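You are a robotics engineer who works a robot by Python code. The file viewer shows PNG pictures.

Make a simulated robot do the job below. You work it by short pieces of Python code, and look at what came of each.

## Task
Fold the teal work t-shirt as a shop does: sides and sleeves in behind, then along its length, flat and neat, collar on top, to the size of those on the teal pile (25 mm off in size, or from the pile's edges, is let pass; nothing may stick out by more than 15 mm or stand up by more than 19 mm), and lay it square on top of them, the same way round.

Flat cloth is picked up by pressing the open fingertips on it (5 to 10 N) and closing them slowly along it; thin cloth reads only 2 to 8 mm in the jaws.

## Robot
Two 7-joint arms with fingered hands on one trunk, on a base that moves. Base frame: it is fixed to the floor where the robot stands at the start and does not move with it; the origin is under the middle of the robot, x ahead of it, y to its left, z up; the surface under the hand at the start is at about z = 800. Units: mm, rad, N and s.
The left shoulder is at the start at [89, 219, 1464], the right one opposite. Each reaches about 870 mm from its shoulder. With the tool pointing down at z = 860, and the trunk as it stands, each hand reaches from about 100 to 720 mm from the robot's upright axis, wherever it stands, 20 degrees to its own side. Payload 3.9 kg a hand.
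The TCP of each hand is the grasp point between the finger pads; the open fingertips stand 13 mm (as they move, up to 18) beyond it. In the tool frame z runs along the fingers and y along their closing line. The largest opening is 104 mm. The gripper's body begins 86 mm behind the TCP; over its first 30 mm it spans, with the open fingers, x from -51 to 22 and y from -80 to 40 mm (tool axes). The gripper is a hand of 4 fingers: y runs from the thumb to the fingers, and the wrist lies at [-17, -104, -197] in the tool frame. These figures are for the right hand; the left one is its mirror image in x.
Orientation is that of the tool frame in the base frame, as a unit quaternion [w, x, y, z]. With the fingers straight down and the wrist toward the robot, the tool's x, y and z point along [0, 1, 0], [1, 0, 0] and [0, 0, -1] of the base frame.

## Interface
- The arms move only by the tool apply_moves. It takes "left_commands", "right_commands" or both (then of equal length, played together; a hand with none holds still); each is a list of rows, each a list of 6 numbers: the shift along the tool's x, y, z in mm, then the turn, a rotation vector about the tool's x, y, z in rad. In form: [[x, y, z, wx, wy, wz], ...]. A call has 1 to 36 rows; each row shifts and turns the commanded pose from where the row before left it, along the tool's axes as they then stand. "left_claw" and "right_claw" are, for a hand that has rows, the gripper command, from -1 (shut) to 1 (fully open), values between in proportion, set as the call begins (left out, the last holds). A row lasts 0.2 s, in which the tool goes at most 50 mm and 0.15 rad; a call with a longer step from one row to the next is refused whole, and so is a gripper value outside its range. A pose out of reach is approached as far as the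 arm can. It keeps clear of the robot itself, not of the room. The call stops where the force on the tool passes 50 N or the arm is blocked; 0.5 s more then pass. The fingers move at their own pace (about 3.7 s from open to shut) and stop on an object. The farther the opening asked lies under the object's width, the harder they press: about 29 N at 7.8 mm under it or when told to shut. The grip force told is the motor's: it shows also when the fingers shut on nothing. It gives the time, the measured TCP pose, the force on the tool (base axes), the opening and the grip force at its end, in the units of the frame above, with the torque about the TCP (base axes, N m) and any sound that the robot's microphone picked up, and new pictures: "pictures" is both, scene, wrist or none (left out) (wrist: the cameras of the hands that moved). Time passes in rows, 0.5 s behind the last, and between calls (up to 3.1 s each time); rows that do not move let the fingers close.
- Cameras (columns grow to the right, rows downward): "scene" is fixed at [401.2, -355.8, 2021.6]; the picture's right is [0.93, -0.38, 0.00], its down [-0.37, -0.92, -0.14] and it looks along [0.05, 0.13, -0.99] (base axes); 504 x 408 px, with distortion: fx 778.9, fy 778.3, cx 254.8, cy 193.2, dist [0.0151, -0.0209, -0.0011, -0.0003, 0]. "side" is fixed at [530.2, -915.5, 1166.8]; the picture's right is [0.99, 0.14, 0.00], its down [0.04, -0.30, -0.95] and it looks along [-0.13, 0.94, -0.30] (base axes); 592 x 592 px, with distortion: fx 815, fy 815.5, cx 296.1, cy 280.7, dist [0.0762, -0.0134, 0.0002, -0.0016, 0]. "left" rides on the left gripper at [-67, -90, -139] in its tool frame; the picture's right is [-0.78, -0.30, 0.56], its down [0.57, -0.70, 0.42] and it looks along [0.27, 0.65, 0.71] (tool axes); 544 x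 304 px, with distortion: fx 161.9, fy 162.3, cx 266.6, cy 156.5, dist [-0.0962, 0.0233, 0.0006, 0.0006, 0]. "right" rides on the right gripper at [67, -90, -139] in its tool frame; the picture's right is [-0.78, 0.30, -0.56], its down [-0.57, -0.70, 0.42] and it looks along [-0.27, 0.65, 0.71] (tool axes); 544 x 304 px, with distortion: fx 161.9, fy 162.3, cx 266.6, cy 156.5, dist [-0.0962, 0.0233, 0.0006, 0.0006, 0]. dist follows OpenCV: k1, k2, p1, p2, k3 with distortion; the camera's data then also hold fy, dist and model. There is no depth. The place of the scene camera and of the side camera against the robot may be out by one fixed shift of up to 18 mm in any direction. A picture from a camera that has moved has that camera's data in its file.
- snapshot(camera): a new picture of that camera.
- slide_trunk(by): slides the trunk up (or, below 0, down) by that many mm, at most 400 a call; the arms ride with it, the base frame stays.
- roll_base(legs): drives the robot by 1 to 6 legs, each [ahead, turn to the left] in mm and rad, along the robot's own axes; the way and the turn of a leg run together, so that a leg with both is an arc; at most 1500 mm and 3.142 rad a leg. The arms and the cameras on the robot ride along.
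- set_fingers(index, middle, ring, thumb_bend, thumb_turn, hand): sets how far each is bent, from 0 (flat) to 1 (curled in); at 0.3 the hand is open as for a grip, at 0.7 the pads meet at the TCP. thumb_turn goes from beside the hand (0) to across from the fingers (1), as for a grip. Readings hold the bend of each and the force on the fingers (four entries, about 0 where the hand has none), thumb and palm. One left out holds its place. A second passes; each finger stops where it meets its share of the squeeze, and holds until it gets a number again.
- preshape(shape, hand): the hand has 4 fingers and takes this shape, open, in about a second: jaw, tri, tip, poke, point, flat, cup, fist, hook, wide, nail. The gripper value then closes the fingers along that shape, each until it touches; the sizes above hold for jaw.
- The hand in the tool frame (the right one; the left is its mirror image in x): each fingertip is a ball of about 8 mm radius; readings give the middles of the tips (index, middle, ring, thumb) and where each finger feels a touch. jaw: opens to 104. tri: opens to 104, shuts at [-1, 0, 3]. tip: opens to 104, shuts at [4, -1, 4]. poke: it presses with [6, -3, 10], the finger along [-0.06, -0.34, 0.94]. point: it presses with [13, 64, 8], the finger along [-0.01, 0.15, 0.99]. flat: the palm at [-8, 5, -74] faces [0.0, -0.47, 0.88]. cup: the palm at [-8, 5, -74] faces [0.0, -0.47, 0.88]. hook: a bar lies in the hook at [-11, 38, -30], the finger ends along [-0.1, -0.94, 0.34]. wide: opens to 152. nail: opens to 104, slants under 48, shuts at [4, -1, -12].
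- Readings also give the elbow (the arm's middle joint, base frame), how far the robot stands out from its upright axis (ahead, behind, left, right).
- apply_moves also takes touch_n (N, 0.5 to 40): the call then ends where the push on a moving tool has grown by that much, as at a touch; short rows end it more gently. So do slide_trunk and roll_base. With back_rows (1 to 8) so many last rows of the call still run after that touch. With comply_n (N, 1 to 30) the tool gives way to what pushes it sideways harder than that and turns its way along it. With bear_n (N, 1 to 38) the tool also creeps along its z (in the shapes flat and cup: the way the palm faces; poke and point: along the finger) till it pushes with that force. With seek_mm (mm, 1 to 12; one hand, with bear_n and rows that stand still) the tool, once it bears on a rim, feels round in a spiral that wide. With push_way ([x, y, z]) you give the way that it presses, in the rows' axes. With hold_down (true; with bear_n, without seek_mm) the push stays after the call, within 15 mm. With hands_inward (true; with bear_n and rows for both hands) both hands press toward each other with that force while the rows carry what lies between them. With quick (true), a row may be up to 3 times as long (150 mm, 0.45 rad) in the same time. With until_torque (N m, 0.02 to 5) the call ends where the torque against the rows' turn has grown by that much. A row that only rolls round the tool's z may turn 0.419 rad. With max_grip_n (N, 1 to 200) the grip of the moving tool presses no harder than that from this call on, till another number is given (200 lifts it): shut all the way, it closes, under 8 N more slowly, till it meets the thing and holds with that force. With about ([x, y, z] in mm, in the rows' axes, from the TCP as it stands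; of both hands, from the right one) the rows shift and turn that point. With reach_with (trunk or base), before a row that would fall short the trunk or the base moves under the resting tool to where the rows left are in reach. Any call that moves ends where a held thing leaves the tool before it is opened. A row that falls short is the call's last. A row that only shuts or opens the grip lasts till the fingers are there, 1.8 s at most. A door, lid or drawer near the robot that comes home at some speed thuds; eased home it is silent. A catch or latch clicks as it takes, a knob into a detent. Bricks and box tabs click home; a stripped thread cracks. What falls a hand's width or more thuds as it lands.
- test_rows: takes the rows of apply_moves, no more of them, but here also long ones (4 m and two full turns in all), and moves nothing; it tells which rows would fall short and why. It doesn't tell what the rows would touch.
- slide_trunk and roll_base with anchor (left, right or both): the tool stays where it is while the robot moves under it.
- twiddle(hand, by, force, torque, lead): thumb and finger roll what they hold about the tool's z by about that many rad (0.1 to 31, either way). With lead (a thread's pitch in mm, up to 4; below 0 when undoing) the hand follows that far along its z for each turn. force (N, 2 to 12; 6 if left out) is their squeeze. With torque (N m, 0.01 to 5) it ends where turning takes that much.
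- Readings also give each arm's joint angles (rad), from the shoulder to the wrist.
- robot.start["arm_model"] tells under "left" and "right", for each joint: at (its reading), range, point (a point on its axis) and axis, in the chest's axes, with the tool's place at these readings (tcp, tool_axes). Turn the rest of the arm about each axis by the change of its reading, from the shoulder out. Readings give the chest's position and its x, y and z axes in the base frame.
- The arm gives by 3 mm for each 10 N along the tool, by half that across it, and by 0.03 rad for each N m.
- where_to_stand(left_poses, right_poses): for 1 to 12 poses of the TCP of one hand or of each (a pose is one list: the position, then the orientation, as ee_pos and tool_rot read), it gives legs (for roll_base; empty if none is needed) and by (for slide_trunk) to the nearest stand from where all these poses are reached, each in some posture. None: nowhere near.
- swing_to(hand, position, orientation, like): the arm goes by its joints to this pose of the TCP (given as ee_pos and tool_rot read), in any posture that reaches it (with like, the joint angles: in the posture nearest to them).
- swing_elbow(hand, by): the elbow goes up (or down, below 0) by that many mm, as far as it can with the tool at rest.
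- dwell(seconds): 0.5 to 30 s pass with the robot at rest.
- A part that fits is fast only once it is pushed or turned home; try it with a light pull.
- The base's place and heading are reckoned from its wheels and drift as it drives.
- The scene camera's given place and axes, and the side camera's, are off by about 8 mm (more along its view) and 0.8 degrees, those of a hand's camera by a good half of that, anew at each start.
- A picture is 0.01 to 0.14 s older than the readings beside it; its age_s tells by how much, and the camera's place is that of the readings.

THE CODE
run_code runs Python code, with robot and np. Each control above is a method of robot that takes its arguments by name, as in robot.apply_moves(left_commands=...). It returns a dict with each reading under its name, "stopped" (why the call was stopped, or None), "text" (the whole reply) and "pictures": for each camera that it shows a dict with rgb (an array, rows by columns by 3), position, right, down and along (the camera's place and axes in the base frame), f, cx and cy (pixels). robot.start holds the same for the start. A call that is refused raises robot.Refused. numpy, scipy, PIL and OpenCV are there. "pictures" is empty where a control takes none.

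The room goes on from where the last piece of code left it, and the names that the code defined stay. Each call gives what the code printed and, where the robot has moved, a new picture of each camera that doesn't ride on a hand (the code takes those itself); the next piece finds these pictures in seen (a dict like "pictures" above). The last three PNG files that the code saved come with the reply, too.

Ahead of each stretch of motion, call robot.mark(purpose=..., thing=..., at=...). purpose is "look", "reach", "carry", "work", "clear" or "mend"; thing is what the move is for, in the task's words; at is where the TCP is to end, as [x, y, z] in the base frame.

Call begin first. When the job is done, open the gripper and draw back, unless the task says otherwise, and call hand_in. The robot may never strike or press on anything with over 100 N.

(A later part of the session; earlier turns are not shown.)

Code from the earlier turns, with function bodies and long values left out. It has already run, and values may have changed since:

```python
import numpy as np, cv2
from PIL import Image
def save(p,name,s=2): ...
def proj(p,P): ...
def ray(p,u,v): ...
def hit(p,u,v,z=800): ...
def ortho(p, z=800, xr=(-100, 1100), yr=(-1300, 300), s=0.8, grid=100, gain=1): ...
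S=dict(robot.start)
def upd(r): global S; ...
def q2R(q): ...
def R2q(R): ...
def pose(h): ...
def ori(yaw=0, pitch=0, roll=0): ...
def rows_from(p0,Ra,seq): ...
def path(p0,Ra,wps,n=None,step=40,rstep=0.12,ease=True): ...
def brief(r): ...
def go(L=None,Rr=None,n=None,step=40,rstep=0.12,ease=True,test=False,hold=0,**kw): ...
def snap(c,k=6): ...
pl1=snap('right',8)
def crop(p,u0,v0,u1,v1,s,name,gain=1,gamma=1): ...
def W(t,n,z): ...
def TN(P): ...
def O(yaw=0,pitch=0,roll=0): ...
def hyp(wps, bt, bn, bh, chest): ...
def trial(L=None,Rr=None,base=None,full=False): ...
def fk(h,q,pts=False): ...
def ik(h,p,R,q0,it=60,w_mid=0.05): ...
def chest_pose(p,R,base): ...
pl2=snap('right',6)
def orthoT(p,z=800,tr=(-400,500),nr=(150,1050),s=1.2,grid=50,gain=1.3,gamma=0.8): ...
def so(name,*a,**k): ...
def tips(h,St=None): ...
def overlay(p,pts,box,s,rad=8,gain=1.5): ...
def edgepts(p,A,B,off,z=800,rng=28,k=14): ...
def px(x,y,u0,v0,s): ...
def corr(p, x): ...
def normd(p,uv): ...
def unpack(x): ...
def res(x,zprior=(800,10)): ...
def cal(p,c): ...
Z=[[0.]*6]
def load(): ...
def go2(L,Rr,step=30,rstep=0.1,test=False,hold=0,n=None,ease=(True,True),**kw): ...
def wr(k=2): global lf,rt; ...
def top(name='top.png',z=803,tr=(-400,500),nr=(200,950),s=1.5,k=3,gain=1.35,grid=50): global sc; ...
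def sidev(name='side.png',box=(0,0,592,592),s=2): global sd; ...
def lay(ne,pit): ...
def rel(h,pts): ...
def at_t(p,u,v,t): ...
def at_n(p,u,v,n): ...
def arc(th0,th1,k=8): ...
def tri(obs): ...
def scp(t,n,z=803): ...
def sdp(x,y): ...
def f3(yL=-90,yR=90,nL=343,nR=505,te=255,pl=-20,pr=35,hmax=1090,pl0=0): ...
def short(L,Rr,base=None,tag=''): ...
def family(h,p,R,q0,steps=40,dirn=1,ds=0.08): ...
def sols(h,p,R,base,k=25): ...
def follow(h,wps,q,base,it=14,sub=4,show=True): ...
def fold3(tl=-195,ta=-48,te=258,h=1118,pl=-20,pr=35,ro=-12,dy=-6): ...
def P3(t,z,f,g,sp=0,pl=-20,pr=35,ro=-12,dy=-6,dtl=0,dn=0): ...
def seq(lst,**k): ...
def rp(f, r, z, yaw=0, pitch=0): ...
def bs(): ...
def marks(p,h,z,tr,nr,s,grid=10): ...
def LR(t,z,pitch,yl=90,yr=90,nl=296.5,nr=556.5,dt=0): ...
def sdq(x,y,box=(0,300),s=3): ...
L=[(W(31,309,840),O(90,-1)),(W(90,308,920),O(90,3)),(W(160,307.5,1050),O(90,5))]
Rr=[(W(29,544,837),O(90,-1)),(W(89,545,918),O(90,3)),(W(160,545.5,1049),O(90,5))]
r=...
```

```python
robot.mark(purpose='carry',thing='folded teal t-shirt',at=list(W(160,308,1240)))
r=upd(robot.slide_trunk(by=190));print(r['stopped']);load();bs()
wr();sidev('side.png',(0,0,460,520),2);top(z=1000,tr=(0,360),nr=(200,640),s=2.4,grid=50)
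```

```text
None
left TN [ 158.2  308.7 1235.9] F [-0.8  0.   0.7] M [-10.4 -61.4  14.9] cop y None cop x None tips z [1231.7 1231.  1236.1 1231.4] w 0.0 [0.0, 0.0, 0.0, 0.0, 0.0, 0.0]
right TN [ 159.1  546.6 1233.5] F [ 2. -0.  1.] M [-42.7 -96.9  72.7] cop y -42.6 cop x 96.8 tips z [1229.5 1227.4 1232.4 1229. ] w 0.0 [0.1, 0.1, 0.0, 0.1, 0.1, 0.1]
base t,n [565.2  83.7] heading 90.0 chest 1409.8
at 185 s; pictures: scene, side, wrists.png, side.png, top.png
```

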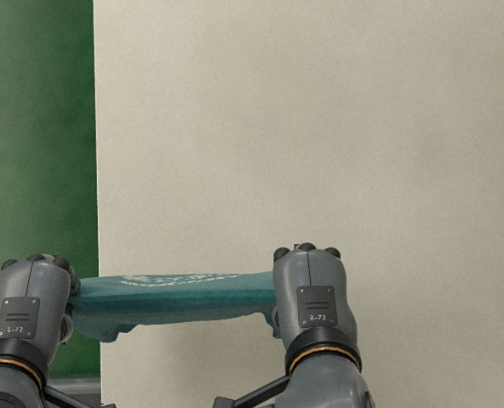

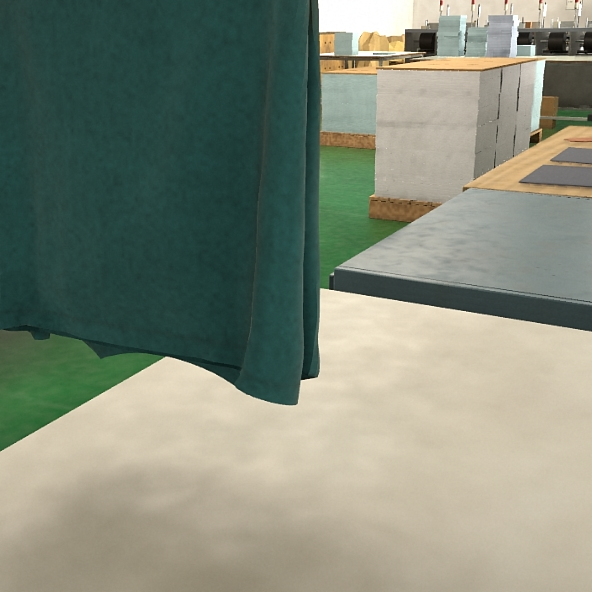

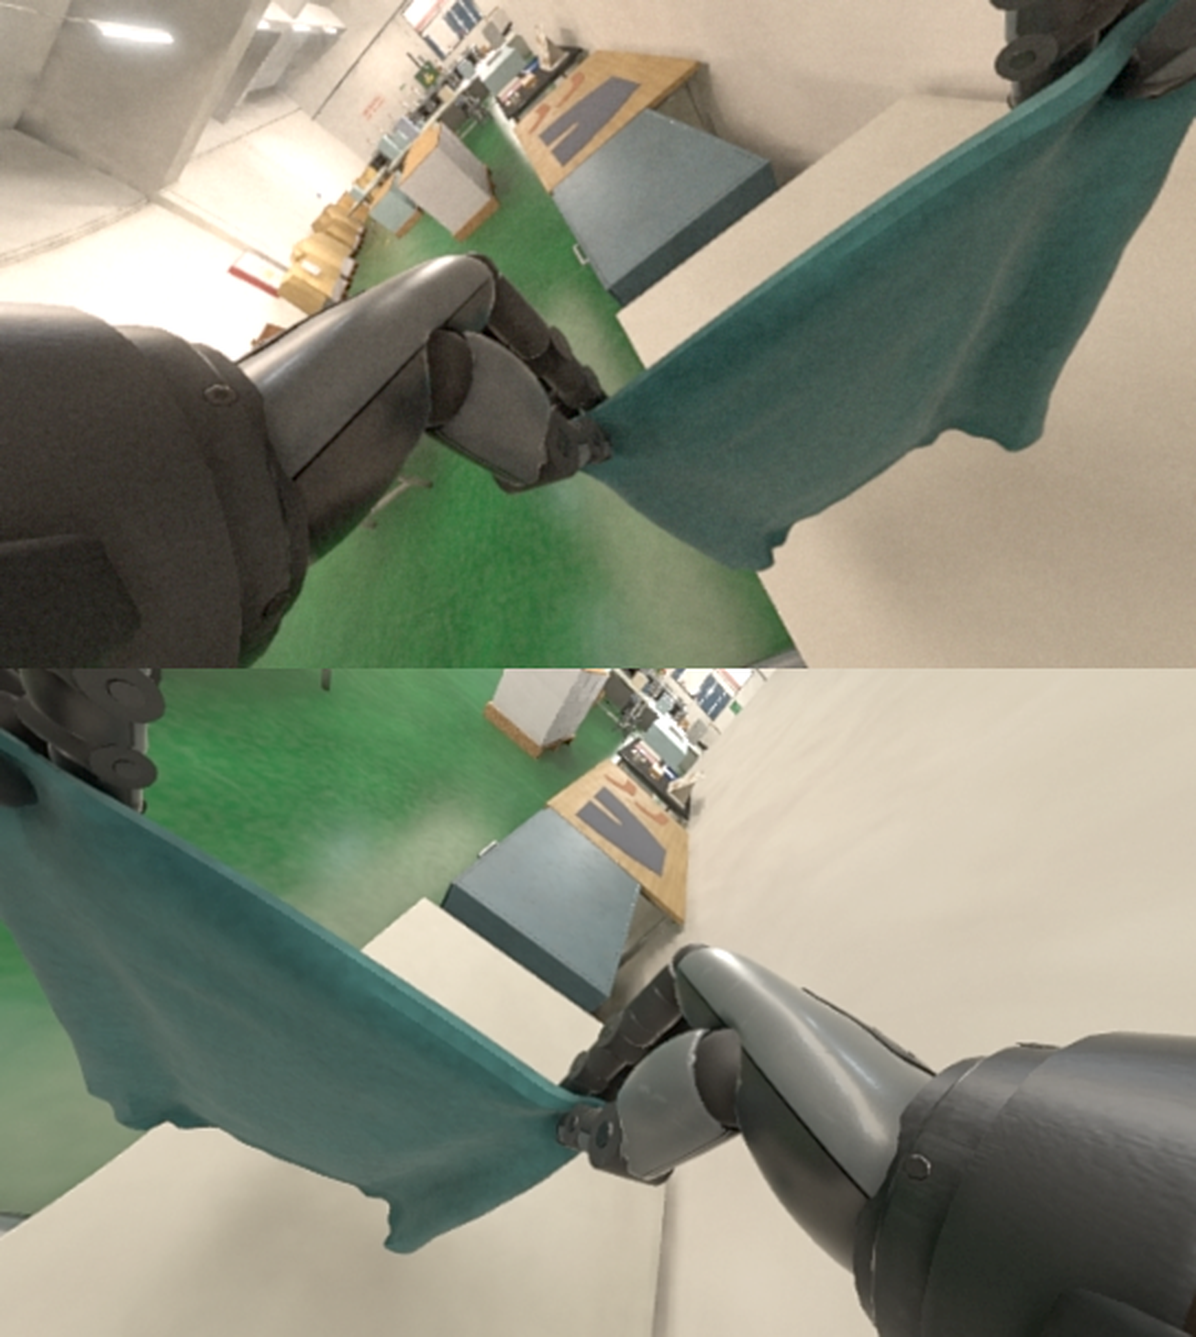

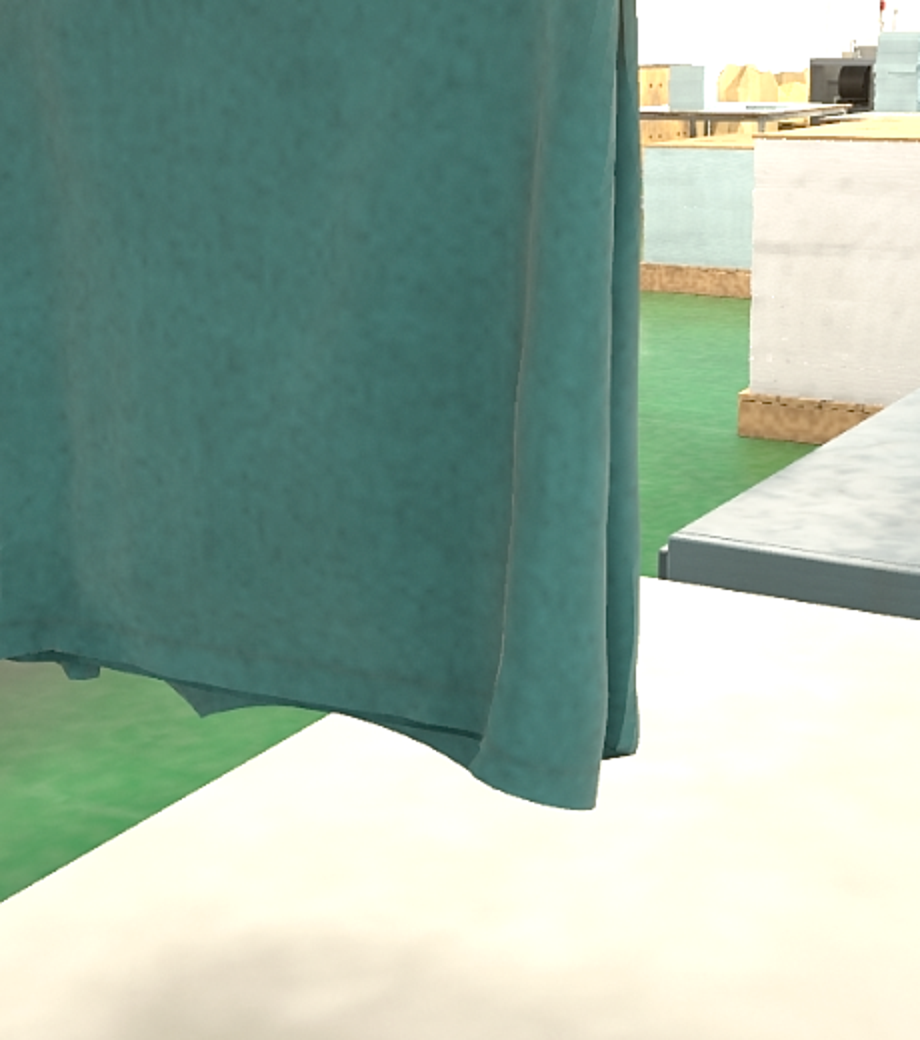

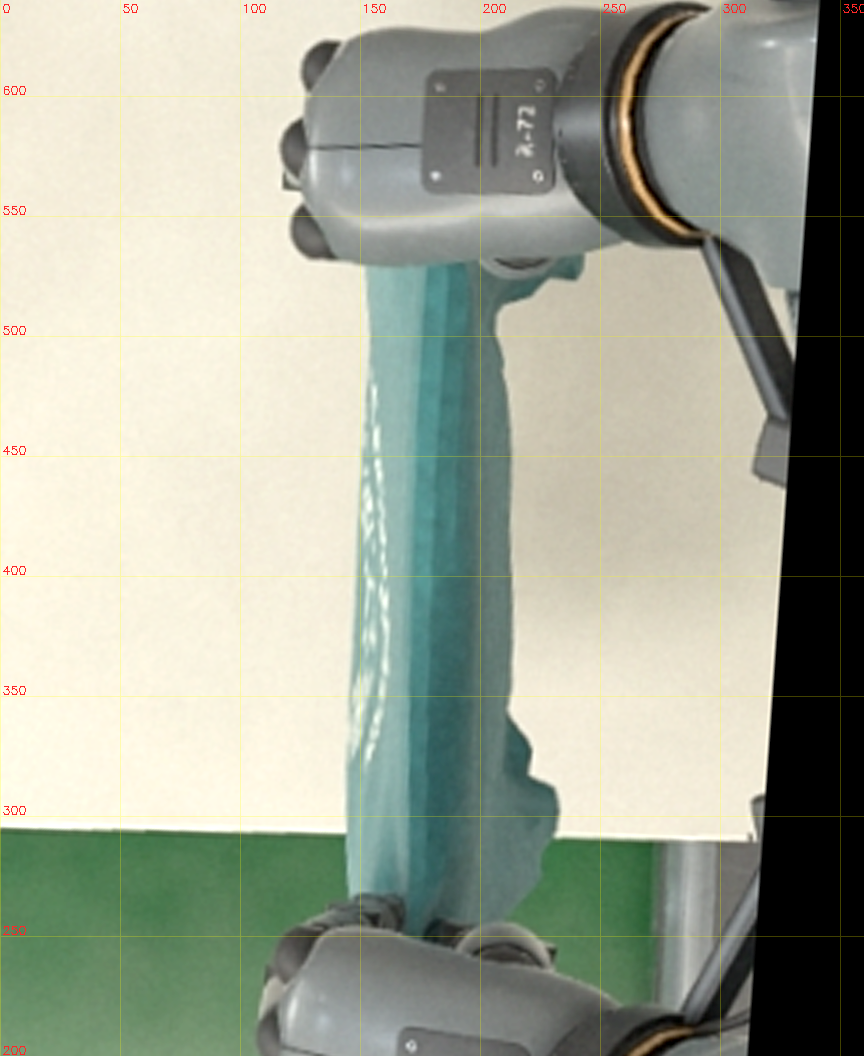

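```python
for nm,(x,y),t in[('near neck tip',(204,716),160),('far shoulder',(637,750),155),('far hem corner',(596,806),205),('hem mid',(300,690),205),('hem far',(480,735),200),('near?',(80,679),165)]:
    print(nm,at_t(sd,(x+.5)/2-.5,(y+.5)/2-.5,t))
def PP(tc,n,z,pitch,yaw=0,w=238): return (W(tc-w/2,n,z),O(yaw,pitch)),(W(tc+w/2,n,z),O(yaw,pitch))
for base in[(1020,150,0,1410),(1020,150,0,1340),(1020,190,0,1410),(1020,150,-10,1410),(1181,20,0,1340)]:
    pts=[(base[1]+420,1235,5),(800,1235,30),(965,1225,50),(965,1190,50),(900,1120,45),(800,1020,40),(700,925,35),(620,870,32)]
    P=[PP(1181,*p) for p in pts]
    short([p[0] for p in P],[p[1] for p in P],base)
```

```text
near neck tip [160.  334.2 882.4]
far shoulder [155.  550.4 906.3]
far hem corner [205.  558.  905.8]
hem mid [205.  425.4 928. ]
hem far [200.  505.7 922. ]
near? [165.  266.1 890.4]
 (1020, 150, 0, 1410) right: row 1, 2, 3, 4, 5, 6, 7, 8 (row 1: joint 1, 4 at its end; short by 116.0 mm and 0.0 rad
 (1020, 150, 0, 1340) right: row 1, 2, 3, 4, 5, 6, 7, 8 (row 1: joint 1, 4 at its end; short by 124.0 mm and 0.0 rad
 (1020, 190, 0, 1410) right: row 1, 2, 3, 4, 5, 6, 7, 8 (row 1: joint 1, 4 at its end; short by 116.0 mm and 0.0 rad
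 (1020, 150, -10, 1410) left: row 1 (row 1: joint 4, 6 at its end; short by 9.0 mm and 0.0 rad
 (1181, 20, 0, 1340) left: row 1, 2, 3, 4 (row 1: joint 4, 6 at its end; short by 124.0 mm and 0.0 rad | right: row 1, 2, 3, 4, 5, 6, 7, 8 (row 1: joint 1, 4 at its end; short by 287.0 mm and 0.0 rad
at 185 s; pictures: scene, side
```

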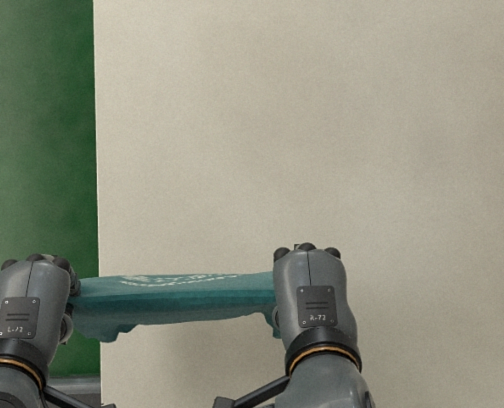

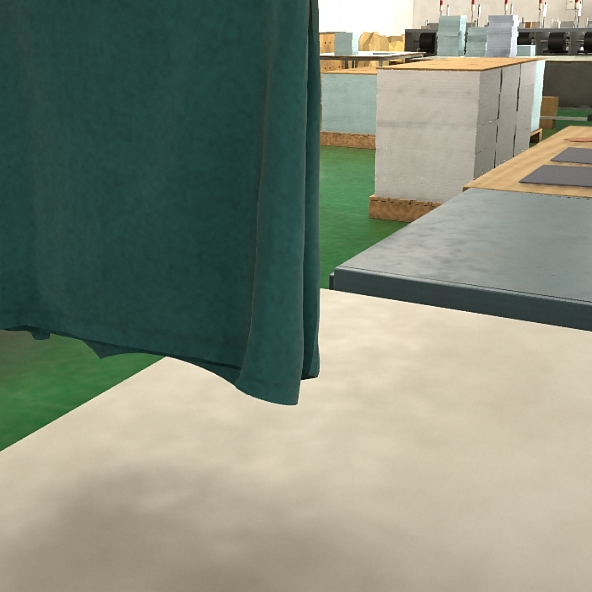

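```python
for f in (500,540):
  for p in (-15,-8,0):
    short([rp(f,62,1235,0,p)],[rp(f,300,1235,0,p)],None,str((f,p)))
for base in[(1000,150,0,1410),(1000,190,0,1410),(1000,150,0,1340),(1020,170,0,1410)]:
    pts=[(base[1]+540,1235,0),(800,1235,15),(900,1235,25),(985,1215,50),(950,1185,50),(900,1150,45),(800,1060,35),(700,962,30),(630,890,35),(605,868,38)]
    P=[PP(1181,*p) for p in pts]
    short([p[0] for p in P],[p[1] for p in P],base)
print([ (k,S[k]) for k in S if 'stands' in k or 'out' in k])
```

```text
(500, -15) None every row is in reach
(500, -8) None every row is in reach
(500, 0) None every row is in reach
(540, -15) None every row is in reach
(540, -8) None every row is in reach
(540, 0) None every row is in reach
 (1000, 150, 0, 1410) every row is in reach
 (1000, 190, 0, 1410) every row is in reach
 (1000, 150, 0, 1340) every row is in reach
 (1020, 170, 0, 1410) every row is in reach
[('stands out', [450.0, 240.0, 290.0, 550.0]), ("right joints allow a turn about the tool's z of", [0.873, -3.491]), ("left joints allow a turn about the tool's z of", [3.142, -0.698])]
at 185 s; pictures: scene, side
```

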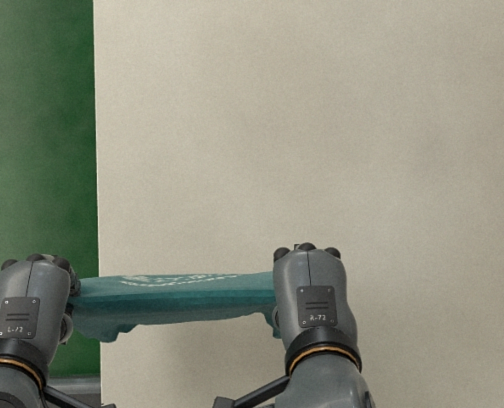

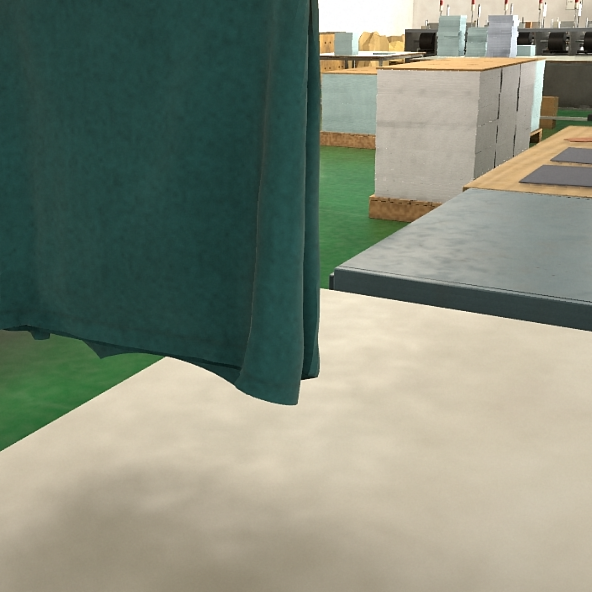

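```python
pics={}
def scan(name,v,d=0):
    if isinstance(v,dict) and 'rgb' in v and 'position' in v: pics[name]=v
    elif isinstance(v,dict) and d<3:
        for k,x in v.items(): scan(name+'.'+str(k),x,d+1)
    elif isinstance(v,(list,tuple)) and d<3 and len(v)<50:
        for k,x in enumerate(v): scan(name+'.'+str(k),x,d+1)
for k,v in list(globals().items()):
    if k not in('pics','__builtins__'): scan(k,v)
scan('start',robot.start)
Q=np.array([W(t,n,0) for t,n in[(1000,-300),(800,-400),(1250,-300),(1000,-500)]])
for k,p in pics.items():
    if p['rgb'].shape[1]==544:
        uv=proj(p,Q);dd=(Q-p['position'])@p['along']
        print(k,TN(p['position']),np.round(TN(np.array(p['along'])*100)),[(bool(0<u<544 and 0<v<304 and z>0)) for (u,v),z in zip(uv,dd)])
```

```text
S.pictures.right [ 255.6  428.9 1203. ] [  4.  70. -72.] [False, False, False, False]
S.pictures.left [ -13.8  537.1 1264. ] [-47.  53. -71.] [False, False, False, False]
pl1 [ 615.4  571.  1308.3] [ 91.  21. -37.] [False, False, False, False]
pl2 [ 773.9  324.5 1308.2] [ 92. -11. -37.] [False, False, False, False]
lf1 [ 172.3  508.5 1264.5] [-26.  66. -71.] [False, False, False, False]
lf2 [-177.3  595.9 1269.1] [-34.  61. -71.] [False, False, False, False]
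rt2 [ 277.2  648.6 1269.6] [ 19.  67. -72.] [False, False, False, False]
S2.pictures.right [ 255.6  428.9 1203. ] [  4.  70. -72.] [False, False, False, False]
S2.pictures.left [ -13.8  537.1 1264. ] [-47.  53. -71.] [False, False, False, False]
lf3 [-177.   596.1 1040.3] [-34.  61. -71.] [False, False, False, False]
rt3 [ 277.8  647.9 1040.4] [ 19.  67. -72.] [False, False, False, False]
S3.pictures.right [ 255.6  428.9 1203. ] [  4.  70. -72.] [False, False, False, False]
S3.pictures.left [ -13.8  537.1 1264. ] [-47.  53. -71.] [False, False, False, False]
views.l0.0 [ -13.8  537.1 1264. ] [-47.  53. -71.] [False, False, False, False]
views.l1.0 [ 172.3  508.5 1264.5] [-26.  66. -71.] [False, False, False, False]
views.l2.0 [-177.3  595.9 1269.1] [-34.  61. -71.] [False, False, False, False]
views.l3.0 [-177.   596.1 1040.3] [-34.  61. -71.] [False, False, False, False]
views.r0.0 [ 255.6  428.9 1203. ] [  4.  70. -72.] [False, False, False, False]
views.r2.0 [ 277.2  648.6 1269.6] [ 19.  67. -72.] [False, False, False, False]
views.r3.0 [ 277.8  647.9 1040.4] [ 19.  67. -72.] [False, False, False, False]
tipobs.0.1 [-177.   596.1 1040.3] [-34.  61. -71.] [False, False, False, False]
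tipobs.1.1 [-177.   596.1 1040.3] [-34.  61. -71.] [False, False, False, False]
tipobs.2.1 [-177.   596.1 1040.3] [-34.  61. -71.] [False, False, False, False]
tipobs.3.1 [ 277.8  647.9 1040.4] [ 19.  67. -72.] [False, False, False, False]
tipobs.4.1 [ 277.8  647.9 1040.4] [ 19.  67. -72.] [False, False, False, False]
tipobs.5.1 [ 277.8  647.9 1040.4] [ 19.  67. -72.] [False, False, False, False]
lf4 [-202.1  614.3  954.6] [-33.  62. -71.] [False, False, False, False]
rt4 [266.7 658.4 949.6] [ 20.  68. -71.] [False, False, False, False]
lf5 [-202.3  613.9  955.6] [-33.  62. -71.] [False, False, False, False]
rt5 [264.7 660.3 952.6] [ 20.  66. -72.] [False, False, False, False]
lf [ 259.8  374.6 1370.1] [-70. -27. -67.] [False, False, False, False]
rt [ 258.2  477.2 1372.9] [-71.  25. -66.] [False, False, False, False]
pr [ 252.6  430.4 1209.9] [  3.  70. -72.] [False, False, False, False]
start.pictures.right [ 255.6  428.9 1203. ] [  4.  70. -72.] [False, False, False, False]
start.pictures.left [ -13.8  537.1 1264. ] [-47.  53. -71.] [False, False, False, False]
at 185 s; pictures: none, as the robot has not moved
```

```python
ims=[]
for p in(pl1,pl2):
    im=(np.clip(p['rgb']/255*1.15,0,1)**0.75*255).astype(np.uint8).copy()
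    ims.append(im)
save(np.vstack(ims),'a.png',2.2)
Image.fromarray(orthoT(pl2,0,(800,2400),(-900,700),0.6,grid=200)).save('b.png')
```

```text
at 185 s; pictures: a.png, b.png
```

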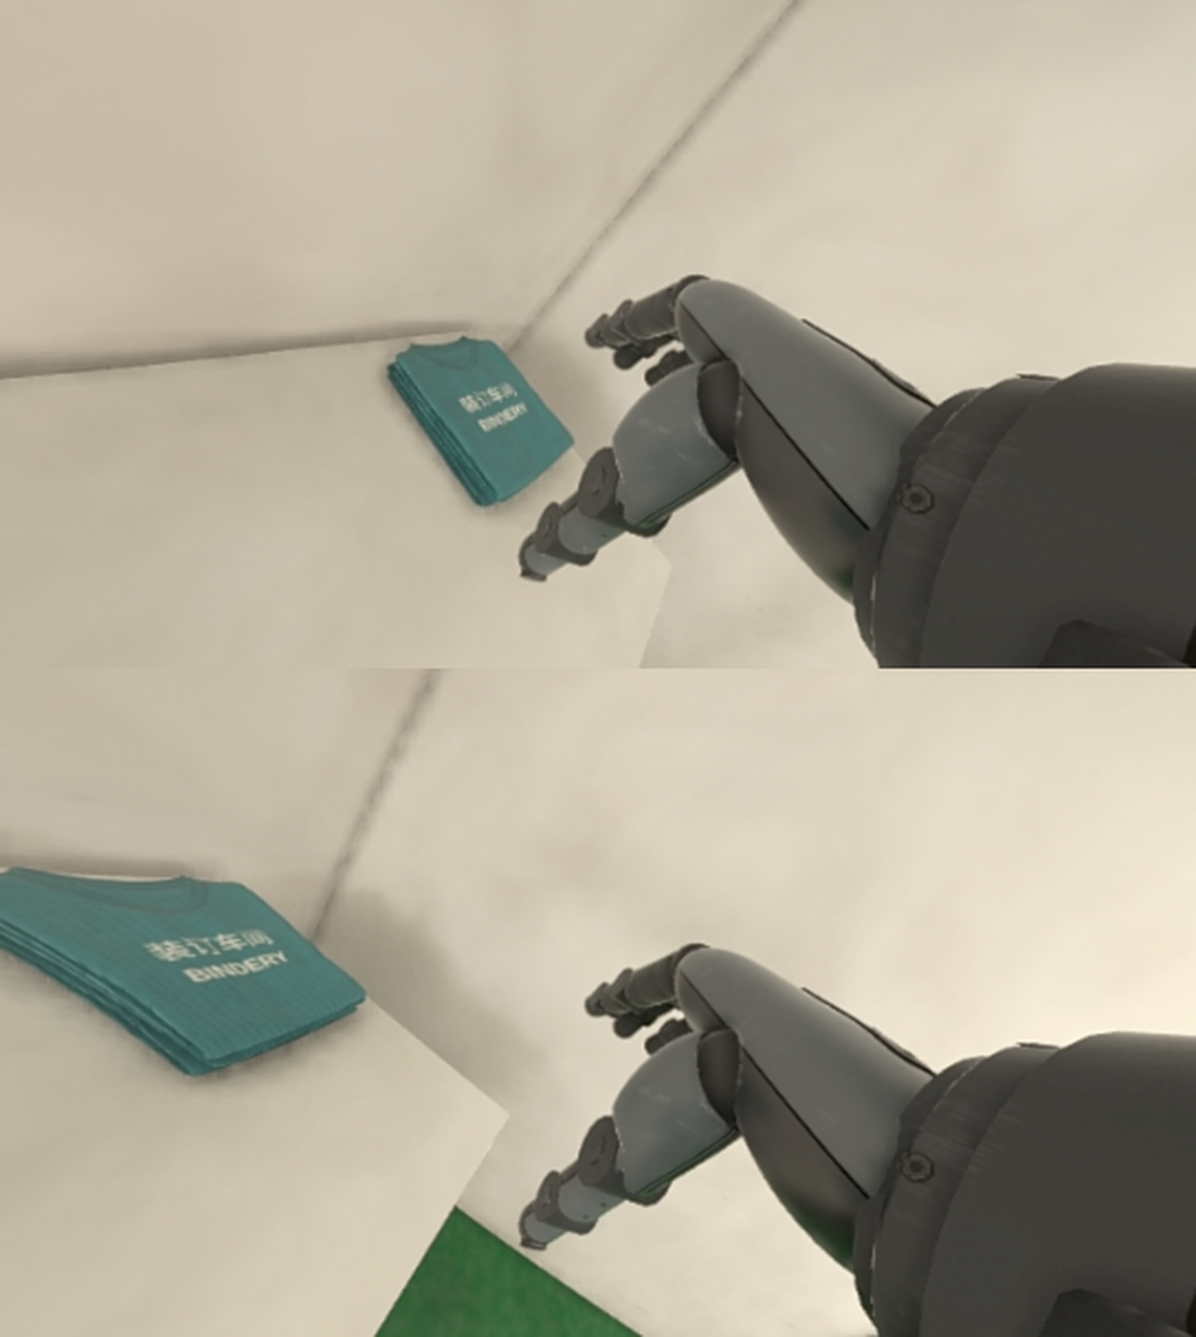

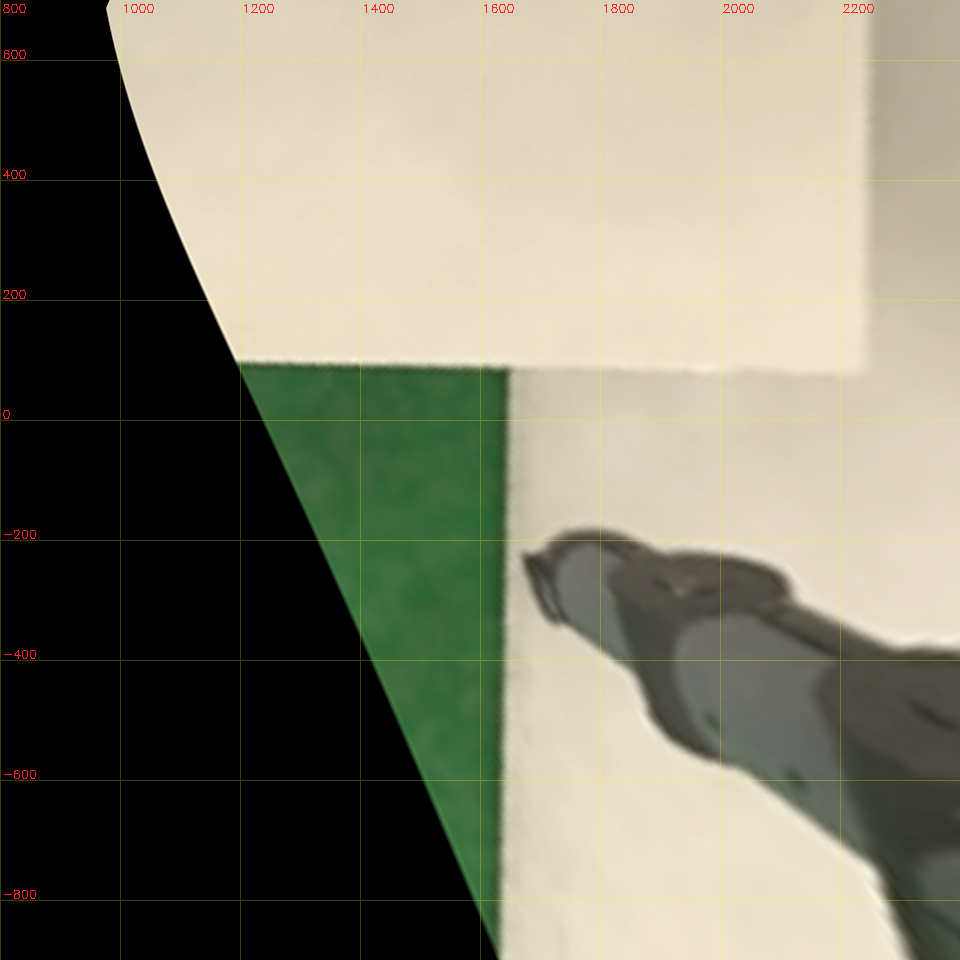

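```python
robot.mark(purpose='carry',thing='folded teal t-shirt',at=list(W(1181,460,1235)))
L=[rp(500,62,1235,0,-12)];Rr=[rp(500,300,1235,0,-12)]
r=go2(L,Rr,step=18,test=True)
if 'every row' in r['text']:
    r=go2(L,Rr,step=18);print(S['stands out'])
    r=upd(robot.roll_base(legs=[[-305,0],[-204,-np.pi/2]]));print(r['stopped'],r['text'][:200]);load();bs();print(S['stands out'])
    wr(4)
```

```text
13 every row is in reach
rows 13 stopped None t 187.7
left TN [  64.5  144.4 1236.3] F [-0.3  0.1  0.4] M [-35.5 -39.6   8.5] cop y None cop x None tips z [1231.7 1230.9 1236.6 1237.1] w 0.0 [0.1, 0.0, 0.0, 0.0, 0.0, 0.0]
right TN [  65.9  382.1 1235.6] F [ 1.  -0.5  1. ] M [-134.5  -69.9   55.1] cop y -131.7 cop x 68.4 tips z [1231.3 1229.8 1234.3 1236. ] w 0.0 [0.1, 0.0, 0.0, 0.0, 0.0, 0.0]
[560.0, 240.0, 360.0, 540.0]
None clock: 194.4
left_ee_pos: [65.5, -1173.2, 1236.2]
left_tool_rot: [-0.088, 0.827, 0.552, -0.059]
left_contact_force: [-0.3, -0.9, -0.6]
left_torque: [-0.01, 0.0, 0.05]
left_width: 0.0
left_gripper_forc
left TN [1084.   453.4 1236.2] F [-0.9  0.2  0.6] M [ -3.9 -19.6 -46.9] cop y None cop x None tips z [1231.5 1230.7 1236.4 1236.8] w 0.0 [0.1, 0.0, 0.0, 0.0, 0.0, 0.1]
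right TN [1321.8  440.6 1236.1] F [1.7 0.  0.8] M [-41.6 -95.7  40.1] cop y None cop x None tips z [1232.8 1230.  1234.8 1237.8] w 0.0 [0.1, 0.0, 0.1, 0.0, 0.1, 0.0]
base t,n [1000.5  -47.7] heading -2.3 chest 1410.0
[560.0, 240.0, 360.0, 550.0]
at 195 s; pictures: scene, side, wrists.png
```

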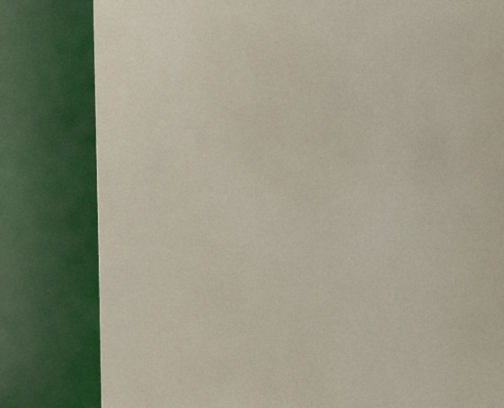

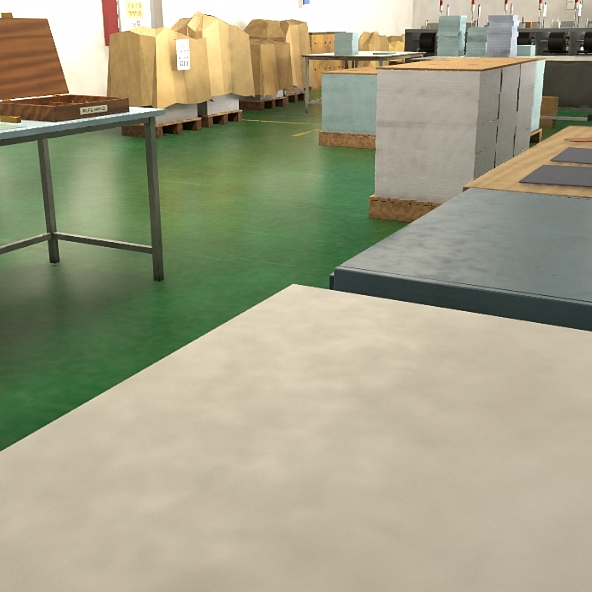

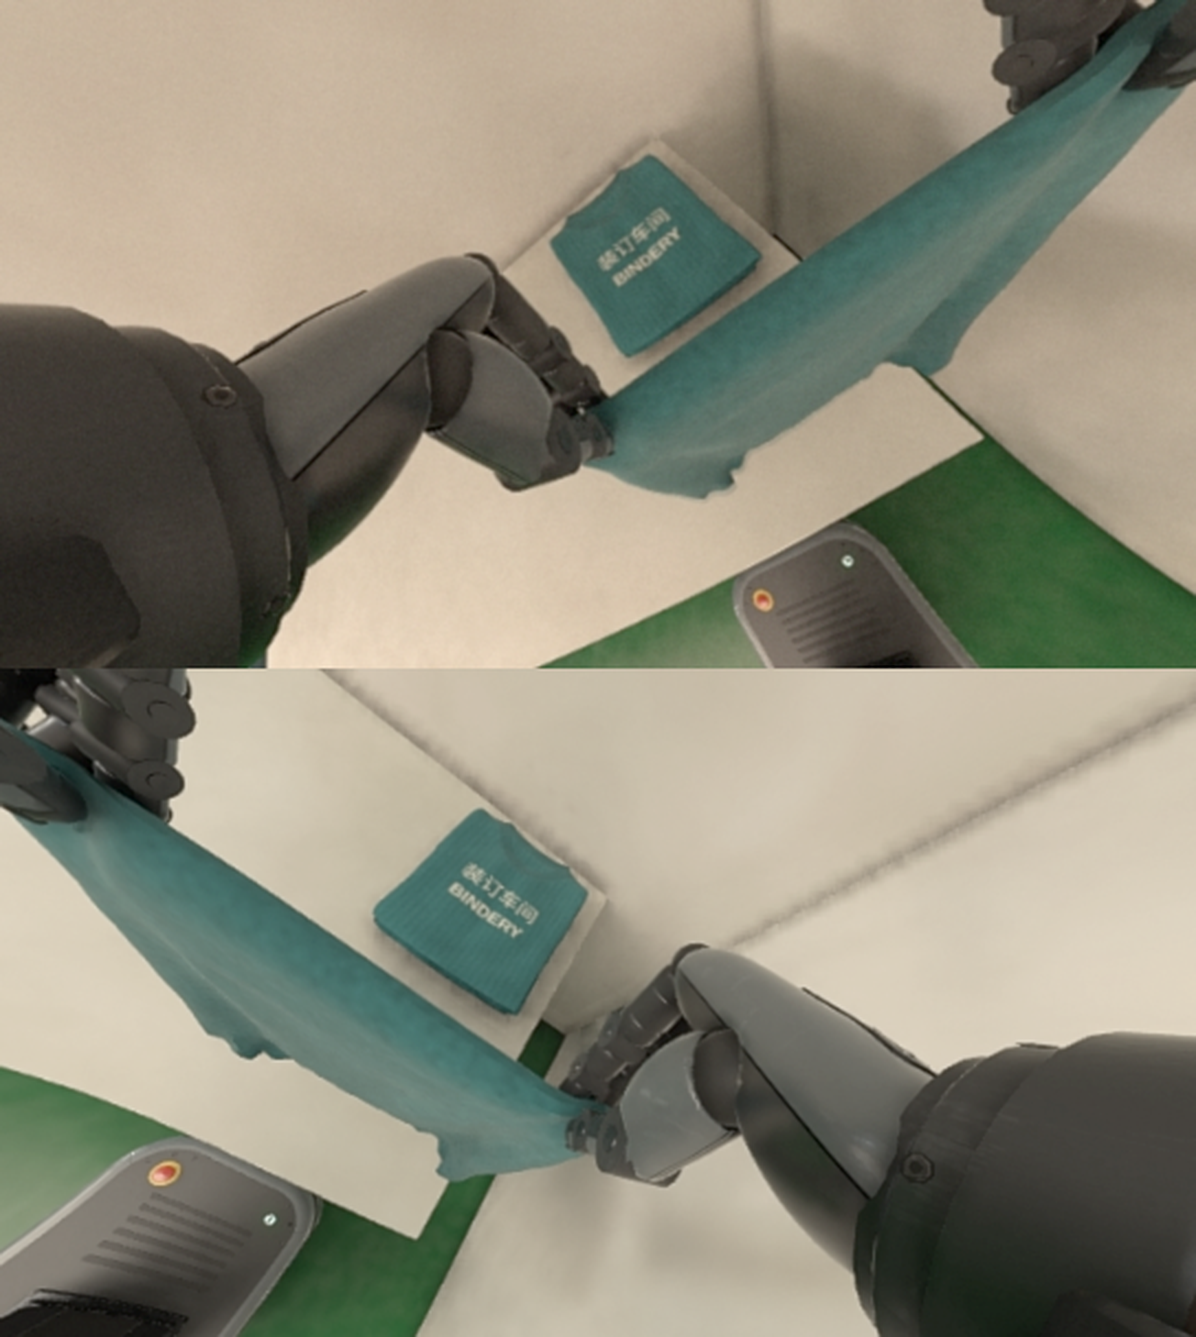

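```python
lfA,rtA=lf,rt
a=orthoT(lf,845,(950,1450),(550,1100),1.5,grid=50,gain=1.3);b=orthoT(rt,845,(950,1450),(550,1100),1.5,grid=50,gain=1.2)
Image.fromarray(np.hstack([a,b])).save('o.png')
a=orthoT(lf,800,(850,1500),(150,1150),1.1,grid=50,gain=1.3);b=orthoT(rt,800,(850,1500),(150,1150),1.1,grid=50,gain=1.2)
Image.fromarray(np.hstack([a,b])).save('o2.png')
crop(lf,235,50,375,180,6,'a.png',1.3,0.8);crop(rt,155,45,295,175,6,'b.png',1.2,0.8)
Image.fromarray(np.hstack([np.array(Image.open('a.png')),np.array(Image.open('b.png'))])).save('c.png')
import os;os.remove('a.png');os.remove('b.png')
for n in('o.png','o2.png'):Image.open(n).save(n)
```

```text
at 195 s; pictures: c.png, o.png, o2.png
```

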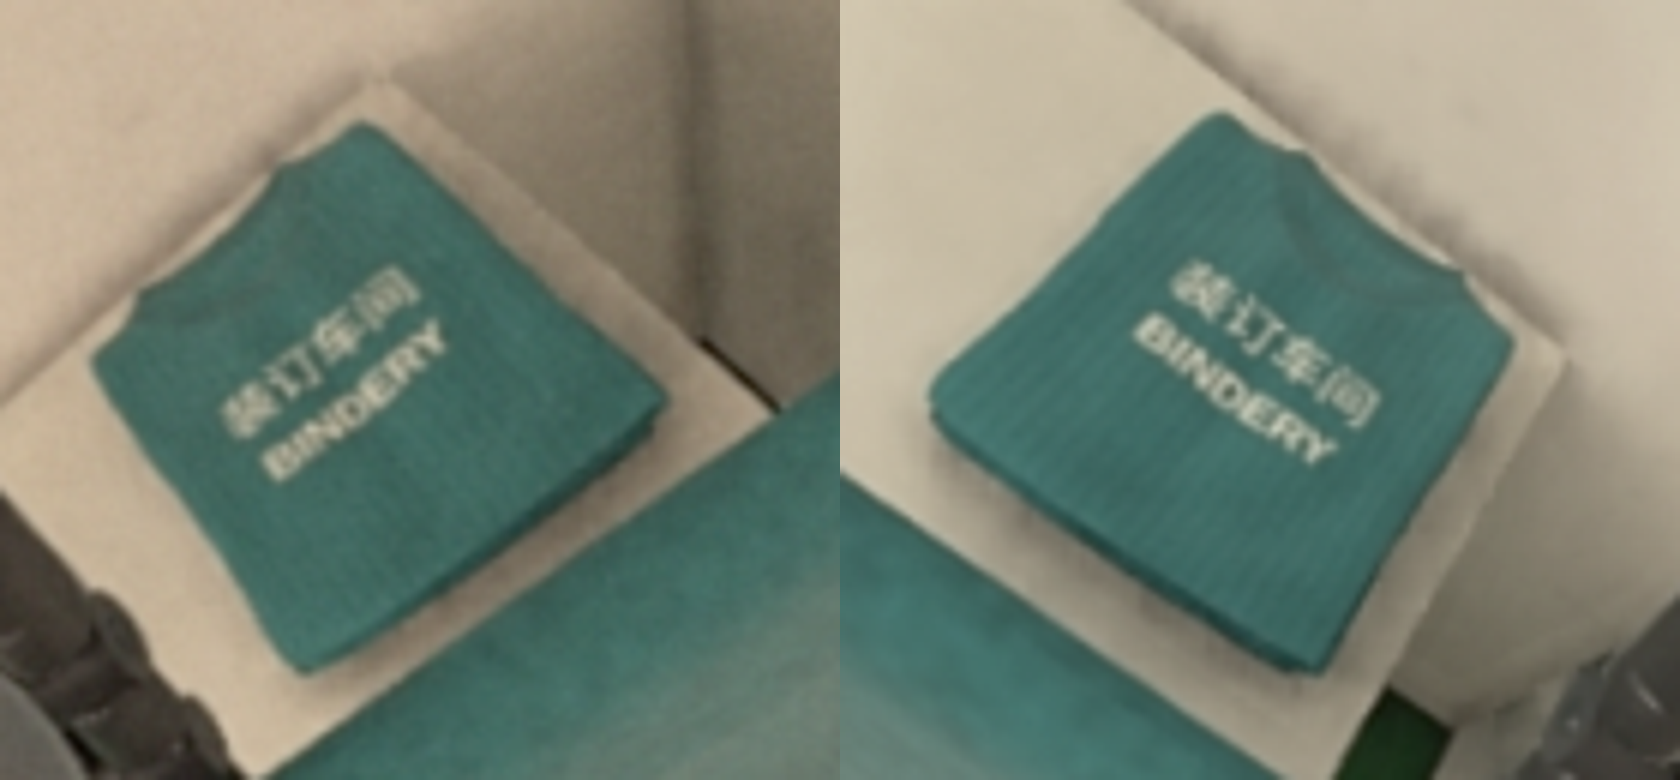

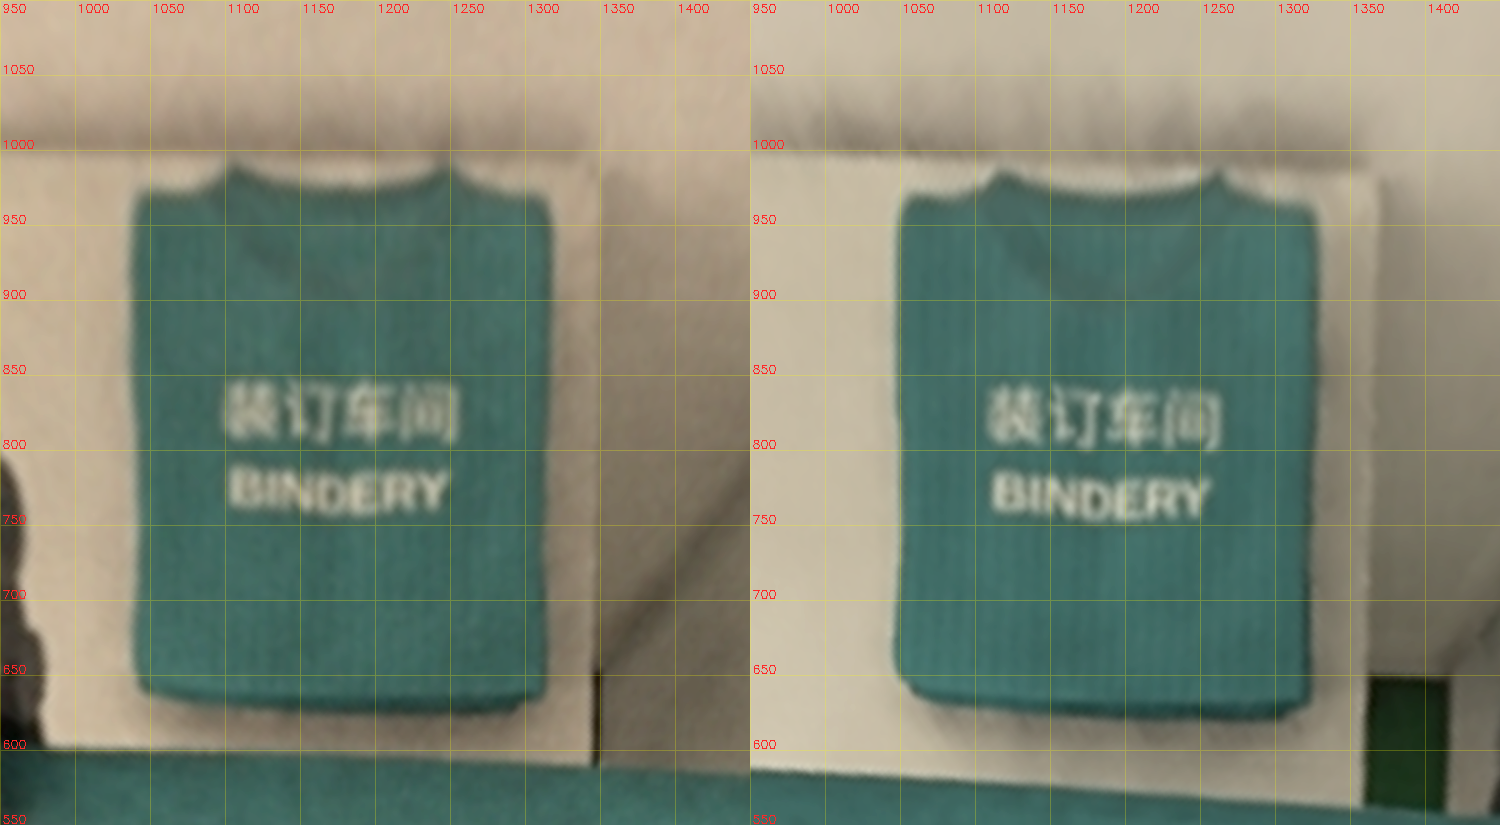

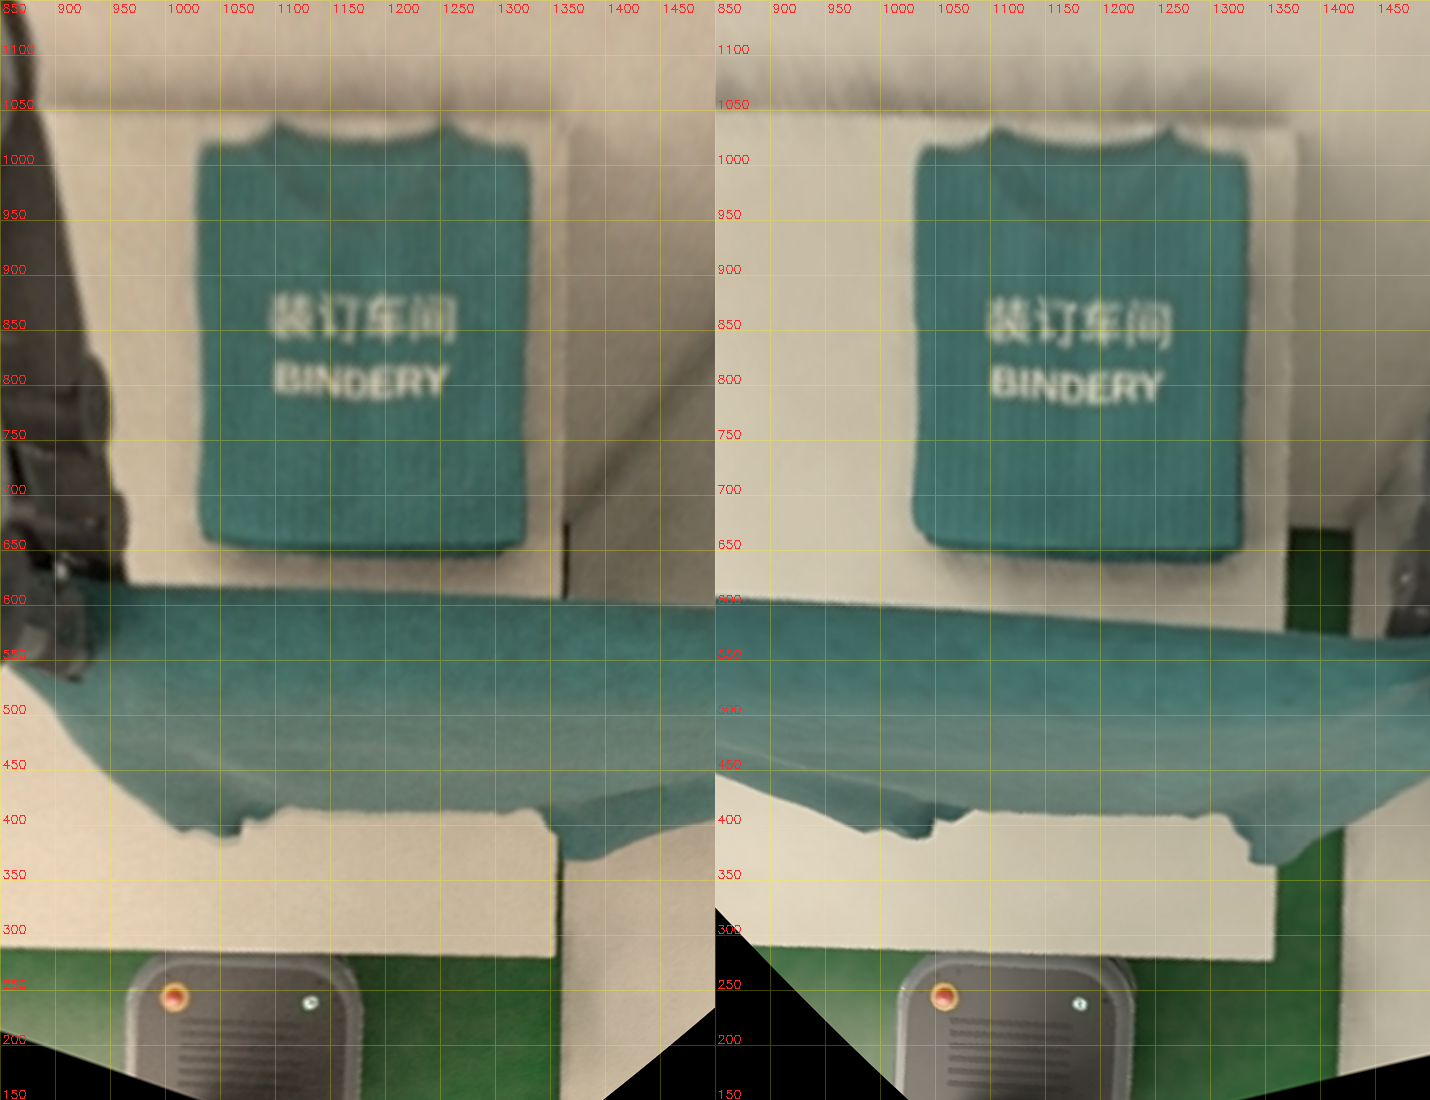

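```python
crop(rt,0,190,200,304,6,'a.png',1.5,0.7)
for z in(250,300,350):
    print(z,'col right cam',[TN(hit(rt,u/2.2,(v-669)/2.2,z)) for u,v in[(40,1292),(188,1320)]],'left cam',[TN(hit(lf,u/2.2,v/2.2,z)) for u,v in[(912,652)]])
print('estop',tri([(lf,np.array([762,599])/2.2-.27),(rt,np.array([165,1173-669])/2.2-.27)]))
print('lamp',tri([(lf,np.array([848,561])/2.2-.27),(rt,np.array([270,1219-669])/2.2-.27)]))
print('corner',tri([(lf,np.array([984,438])/2.2-.27),(rt,np.array([418,1240-669])/2.2-.27)]))
for base in[(1005,185,-0.8,1410),(1005,160,-0.8,1410),(1005,160,-0.8,1350)]:
    pts=[(base[1]+540,1235,-5),(850,1235,15),(940,1230,25),(1030,1205,50),(995,1180,50),(940,1140,45),(840,1050,35),(740,952,30),(670,880,35),(645,858,38)]
    P=[PP(1182,*p,yaw=-0.8) for p in pts]
    short([p[0] for p in P],[p[1] for p in P],base)
```

```text
250 col right cam [array([882.4, -88.1, 250. ]), array([1106.5, -100.3,  250. ])] left cam [array([1110. , -105.1,  250. ])]
300 col right cam [array([898.4, -67.3, 300. ]), array([1112.8,  -78.9,  300. ])] left cam [array([1111.6,  -83.4,  300. ])]
350 col right cam [array([914.5, -46.5, 350. ]), array([1119. ,  -57.6,  350. ])] left cam [array([1113.2,  -61.6,  350. ])]
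estop (array([877.1, 108. , 238.2]), [0.2, 0.3])
lamp (array([1119. ,  101.6,  263.4]), [0.4, 0.4])
corner (array([1365.7,  272.1,  763.3]), [0.5, 0.4])
 (1005, 185, -0.8, 1410) right: row 3, 4, 5, 6, 7, 8, 9, 10 (row 3: joint 1, 2 at its end; short by 55.0 mm and 0.105 rad
 (1005, 160, -0.8, 1410) right: row 3, 4, 5, 6, 7, 8, 9, 10 (row 3: joint 1, 2 at its end; short by 82.0 mm and 0.157 rad
 (1005, 160, -0.8, 1350) right: row 3, 4, 5, 6, 7, 8, 9, 10 (row 3: joint 1, 2 at its end; short by 53.0 mm and 0.105 rad
at 195 s; pictures: scene, side, a.png
```

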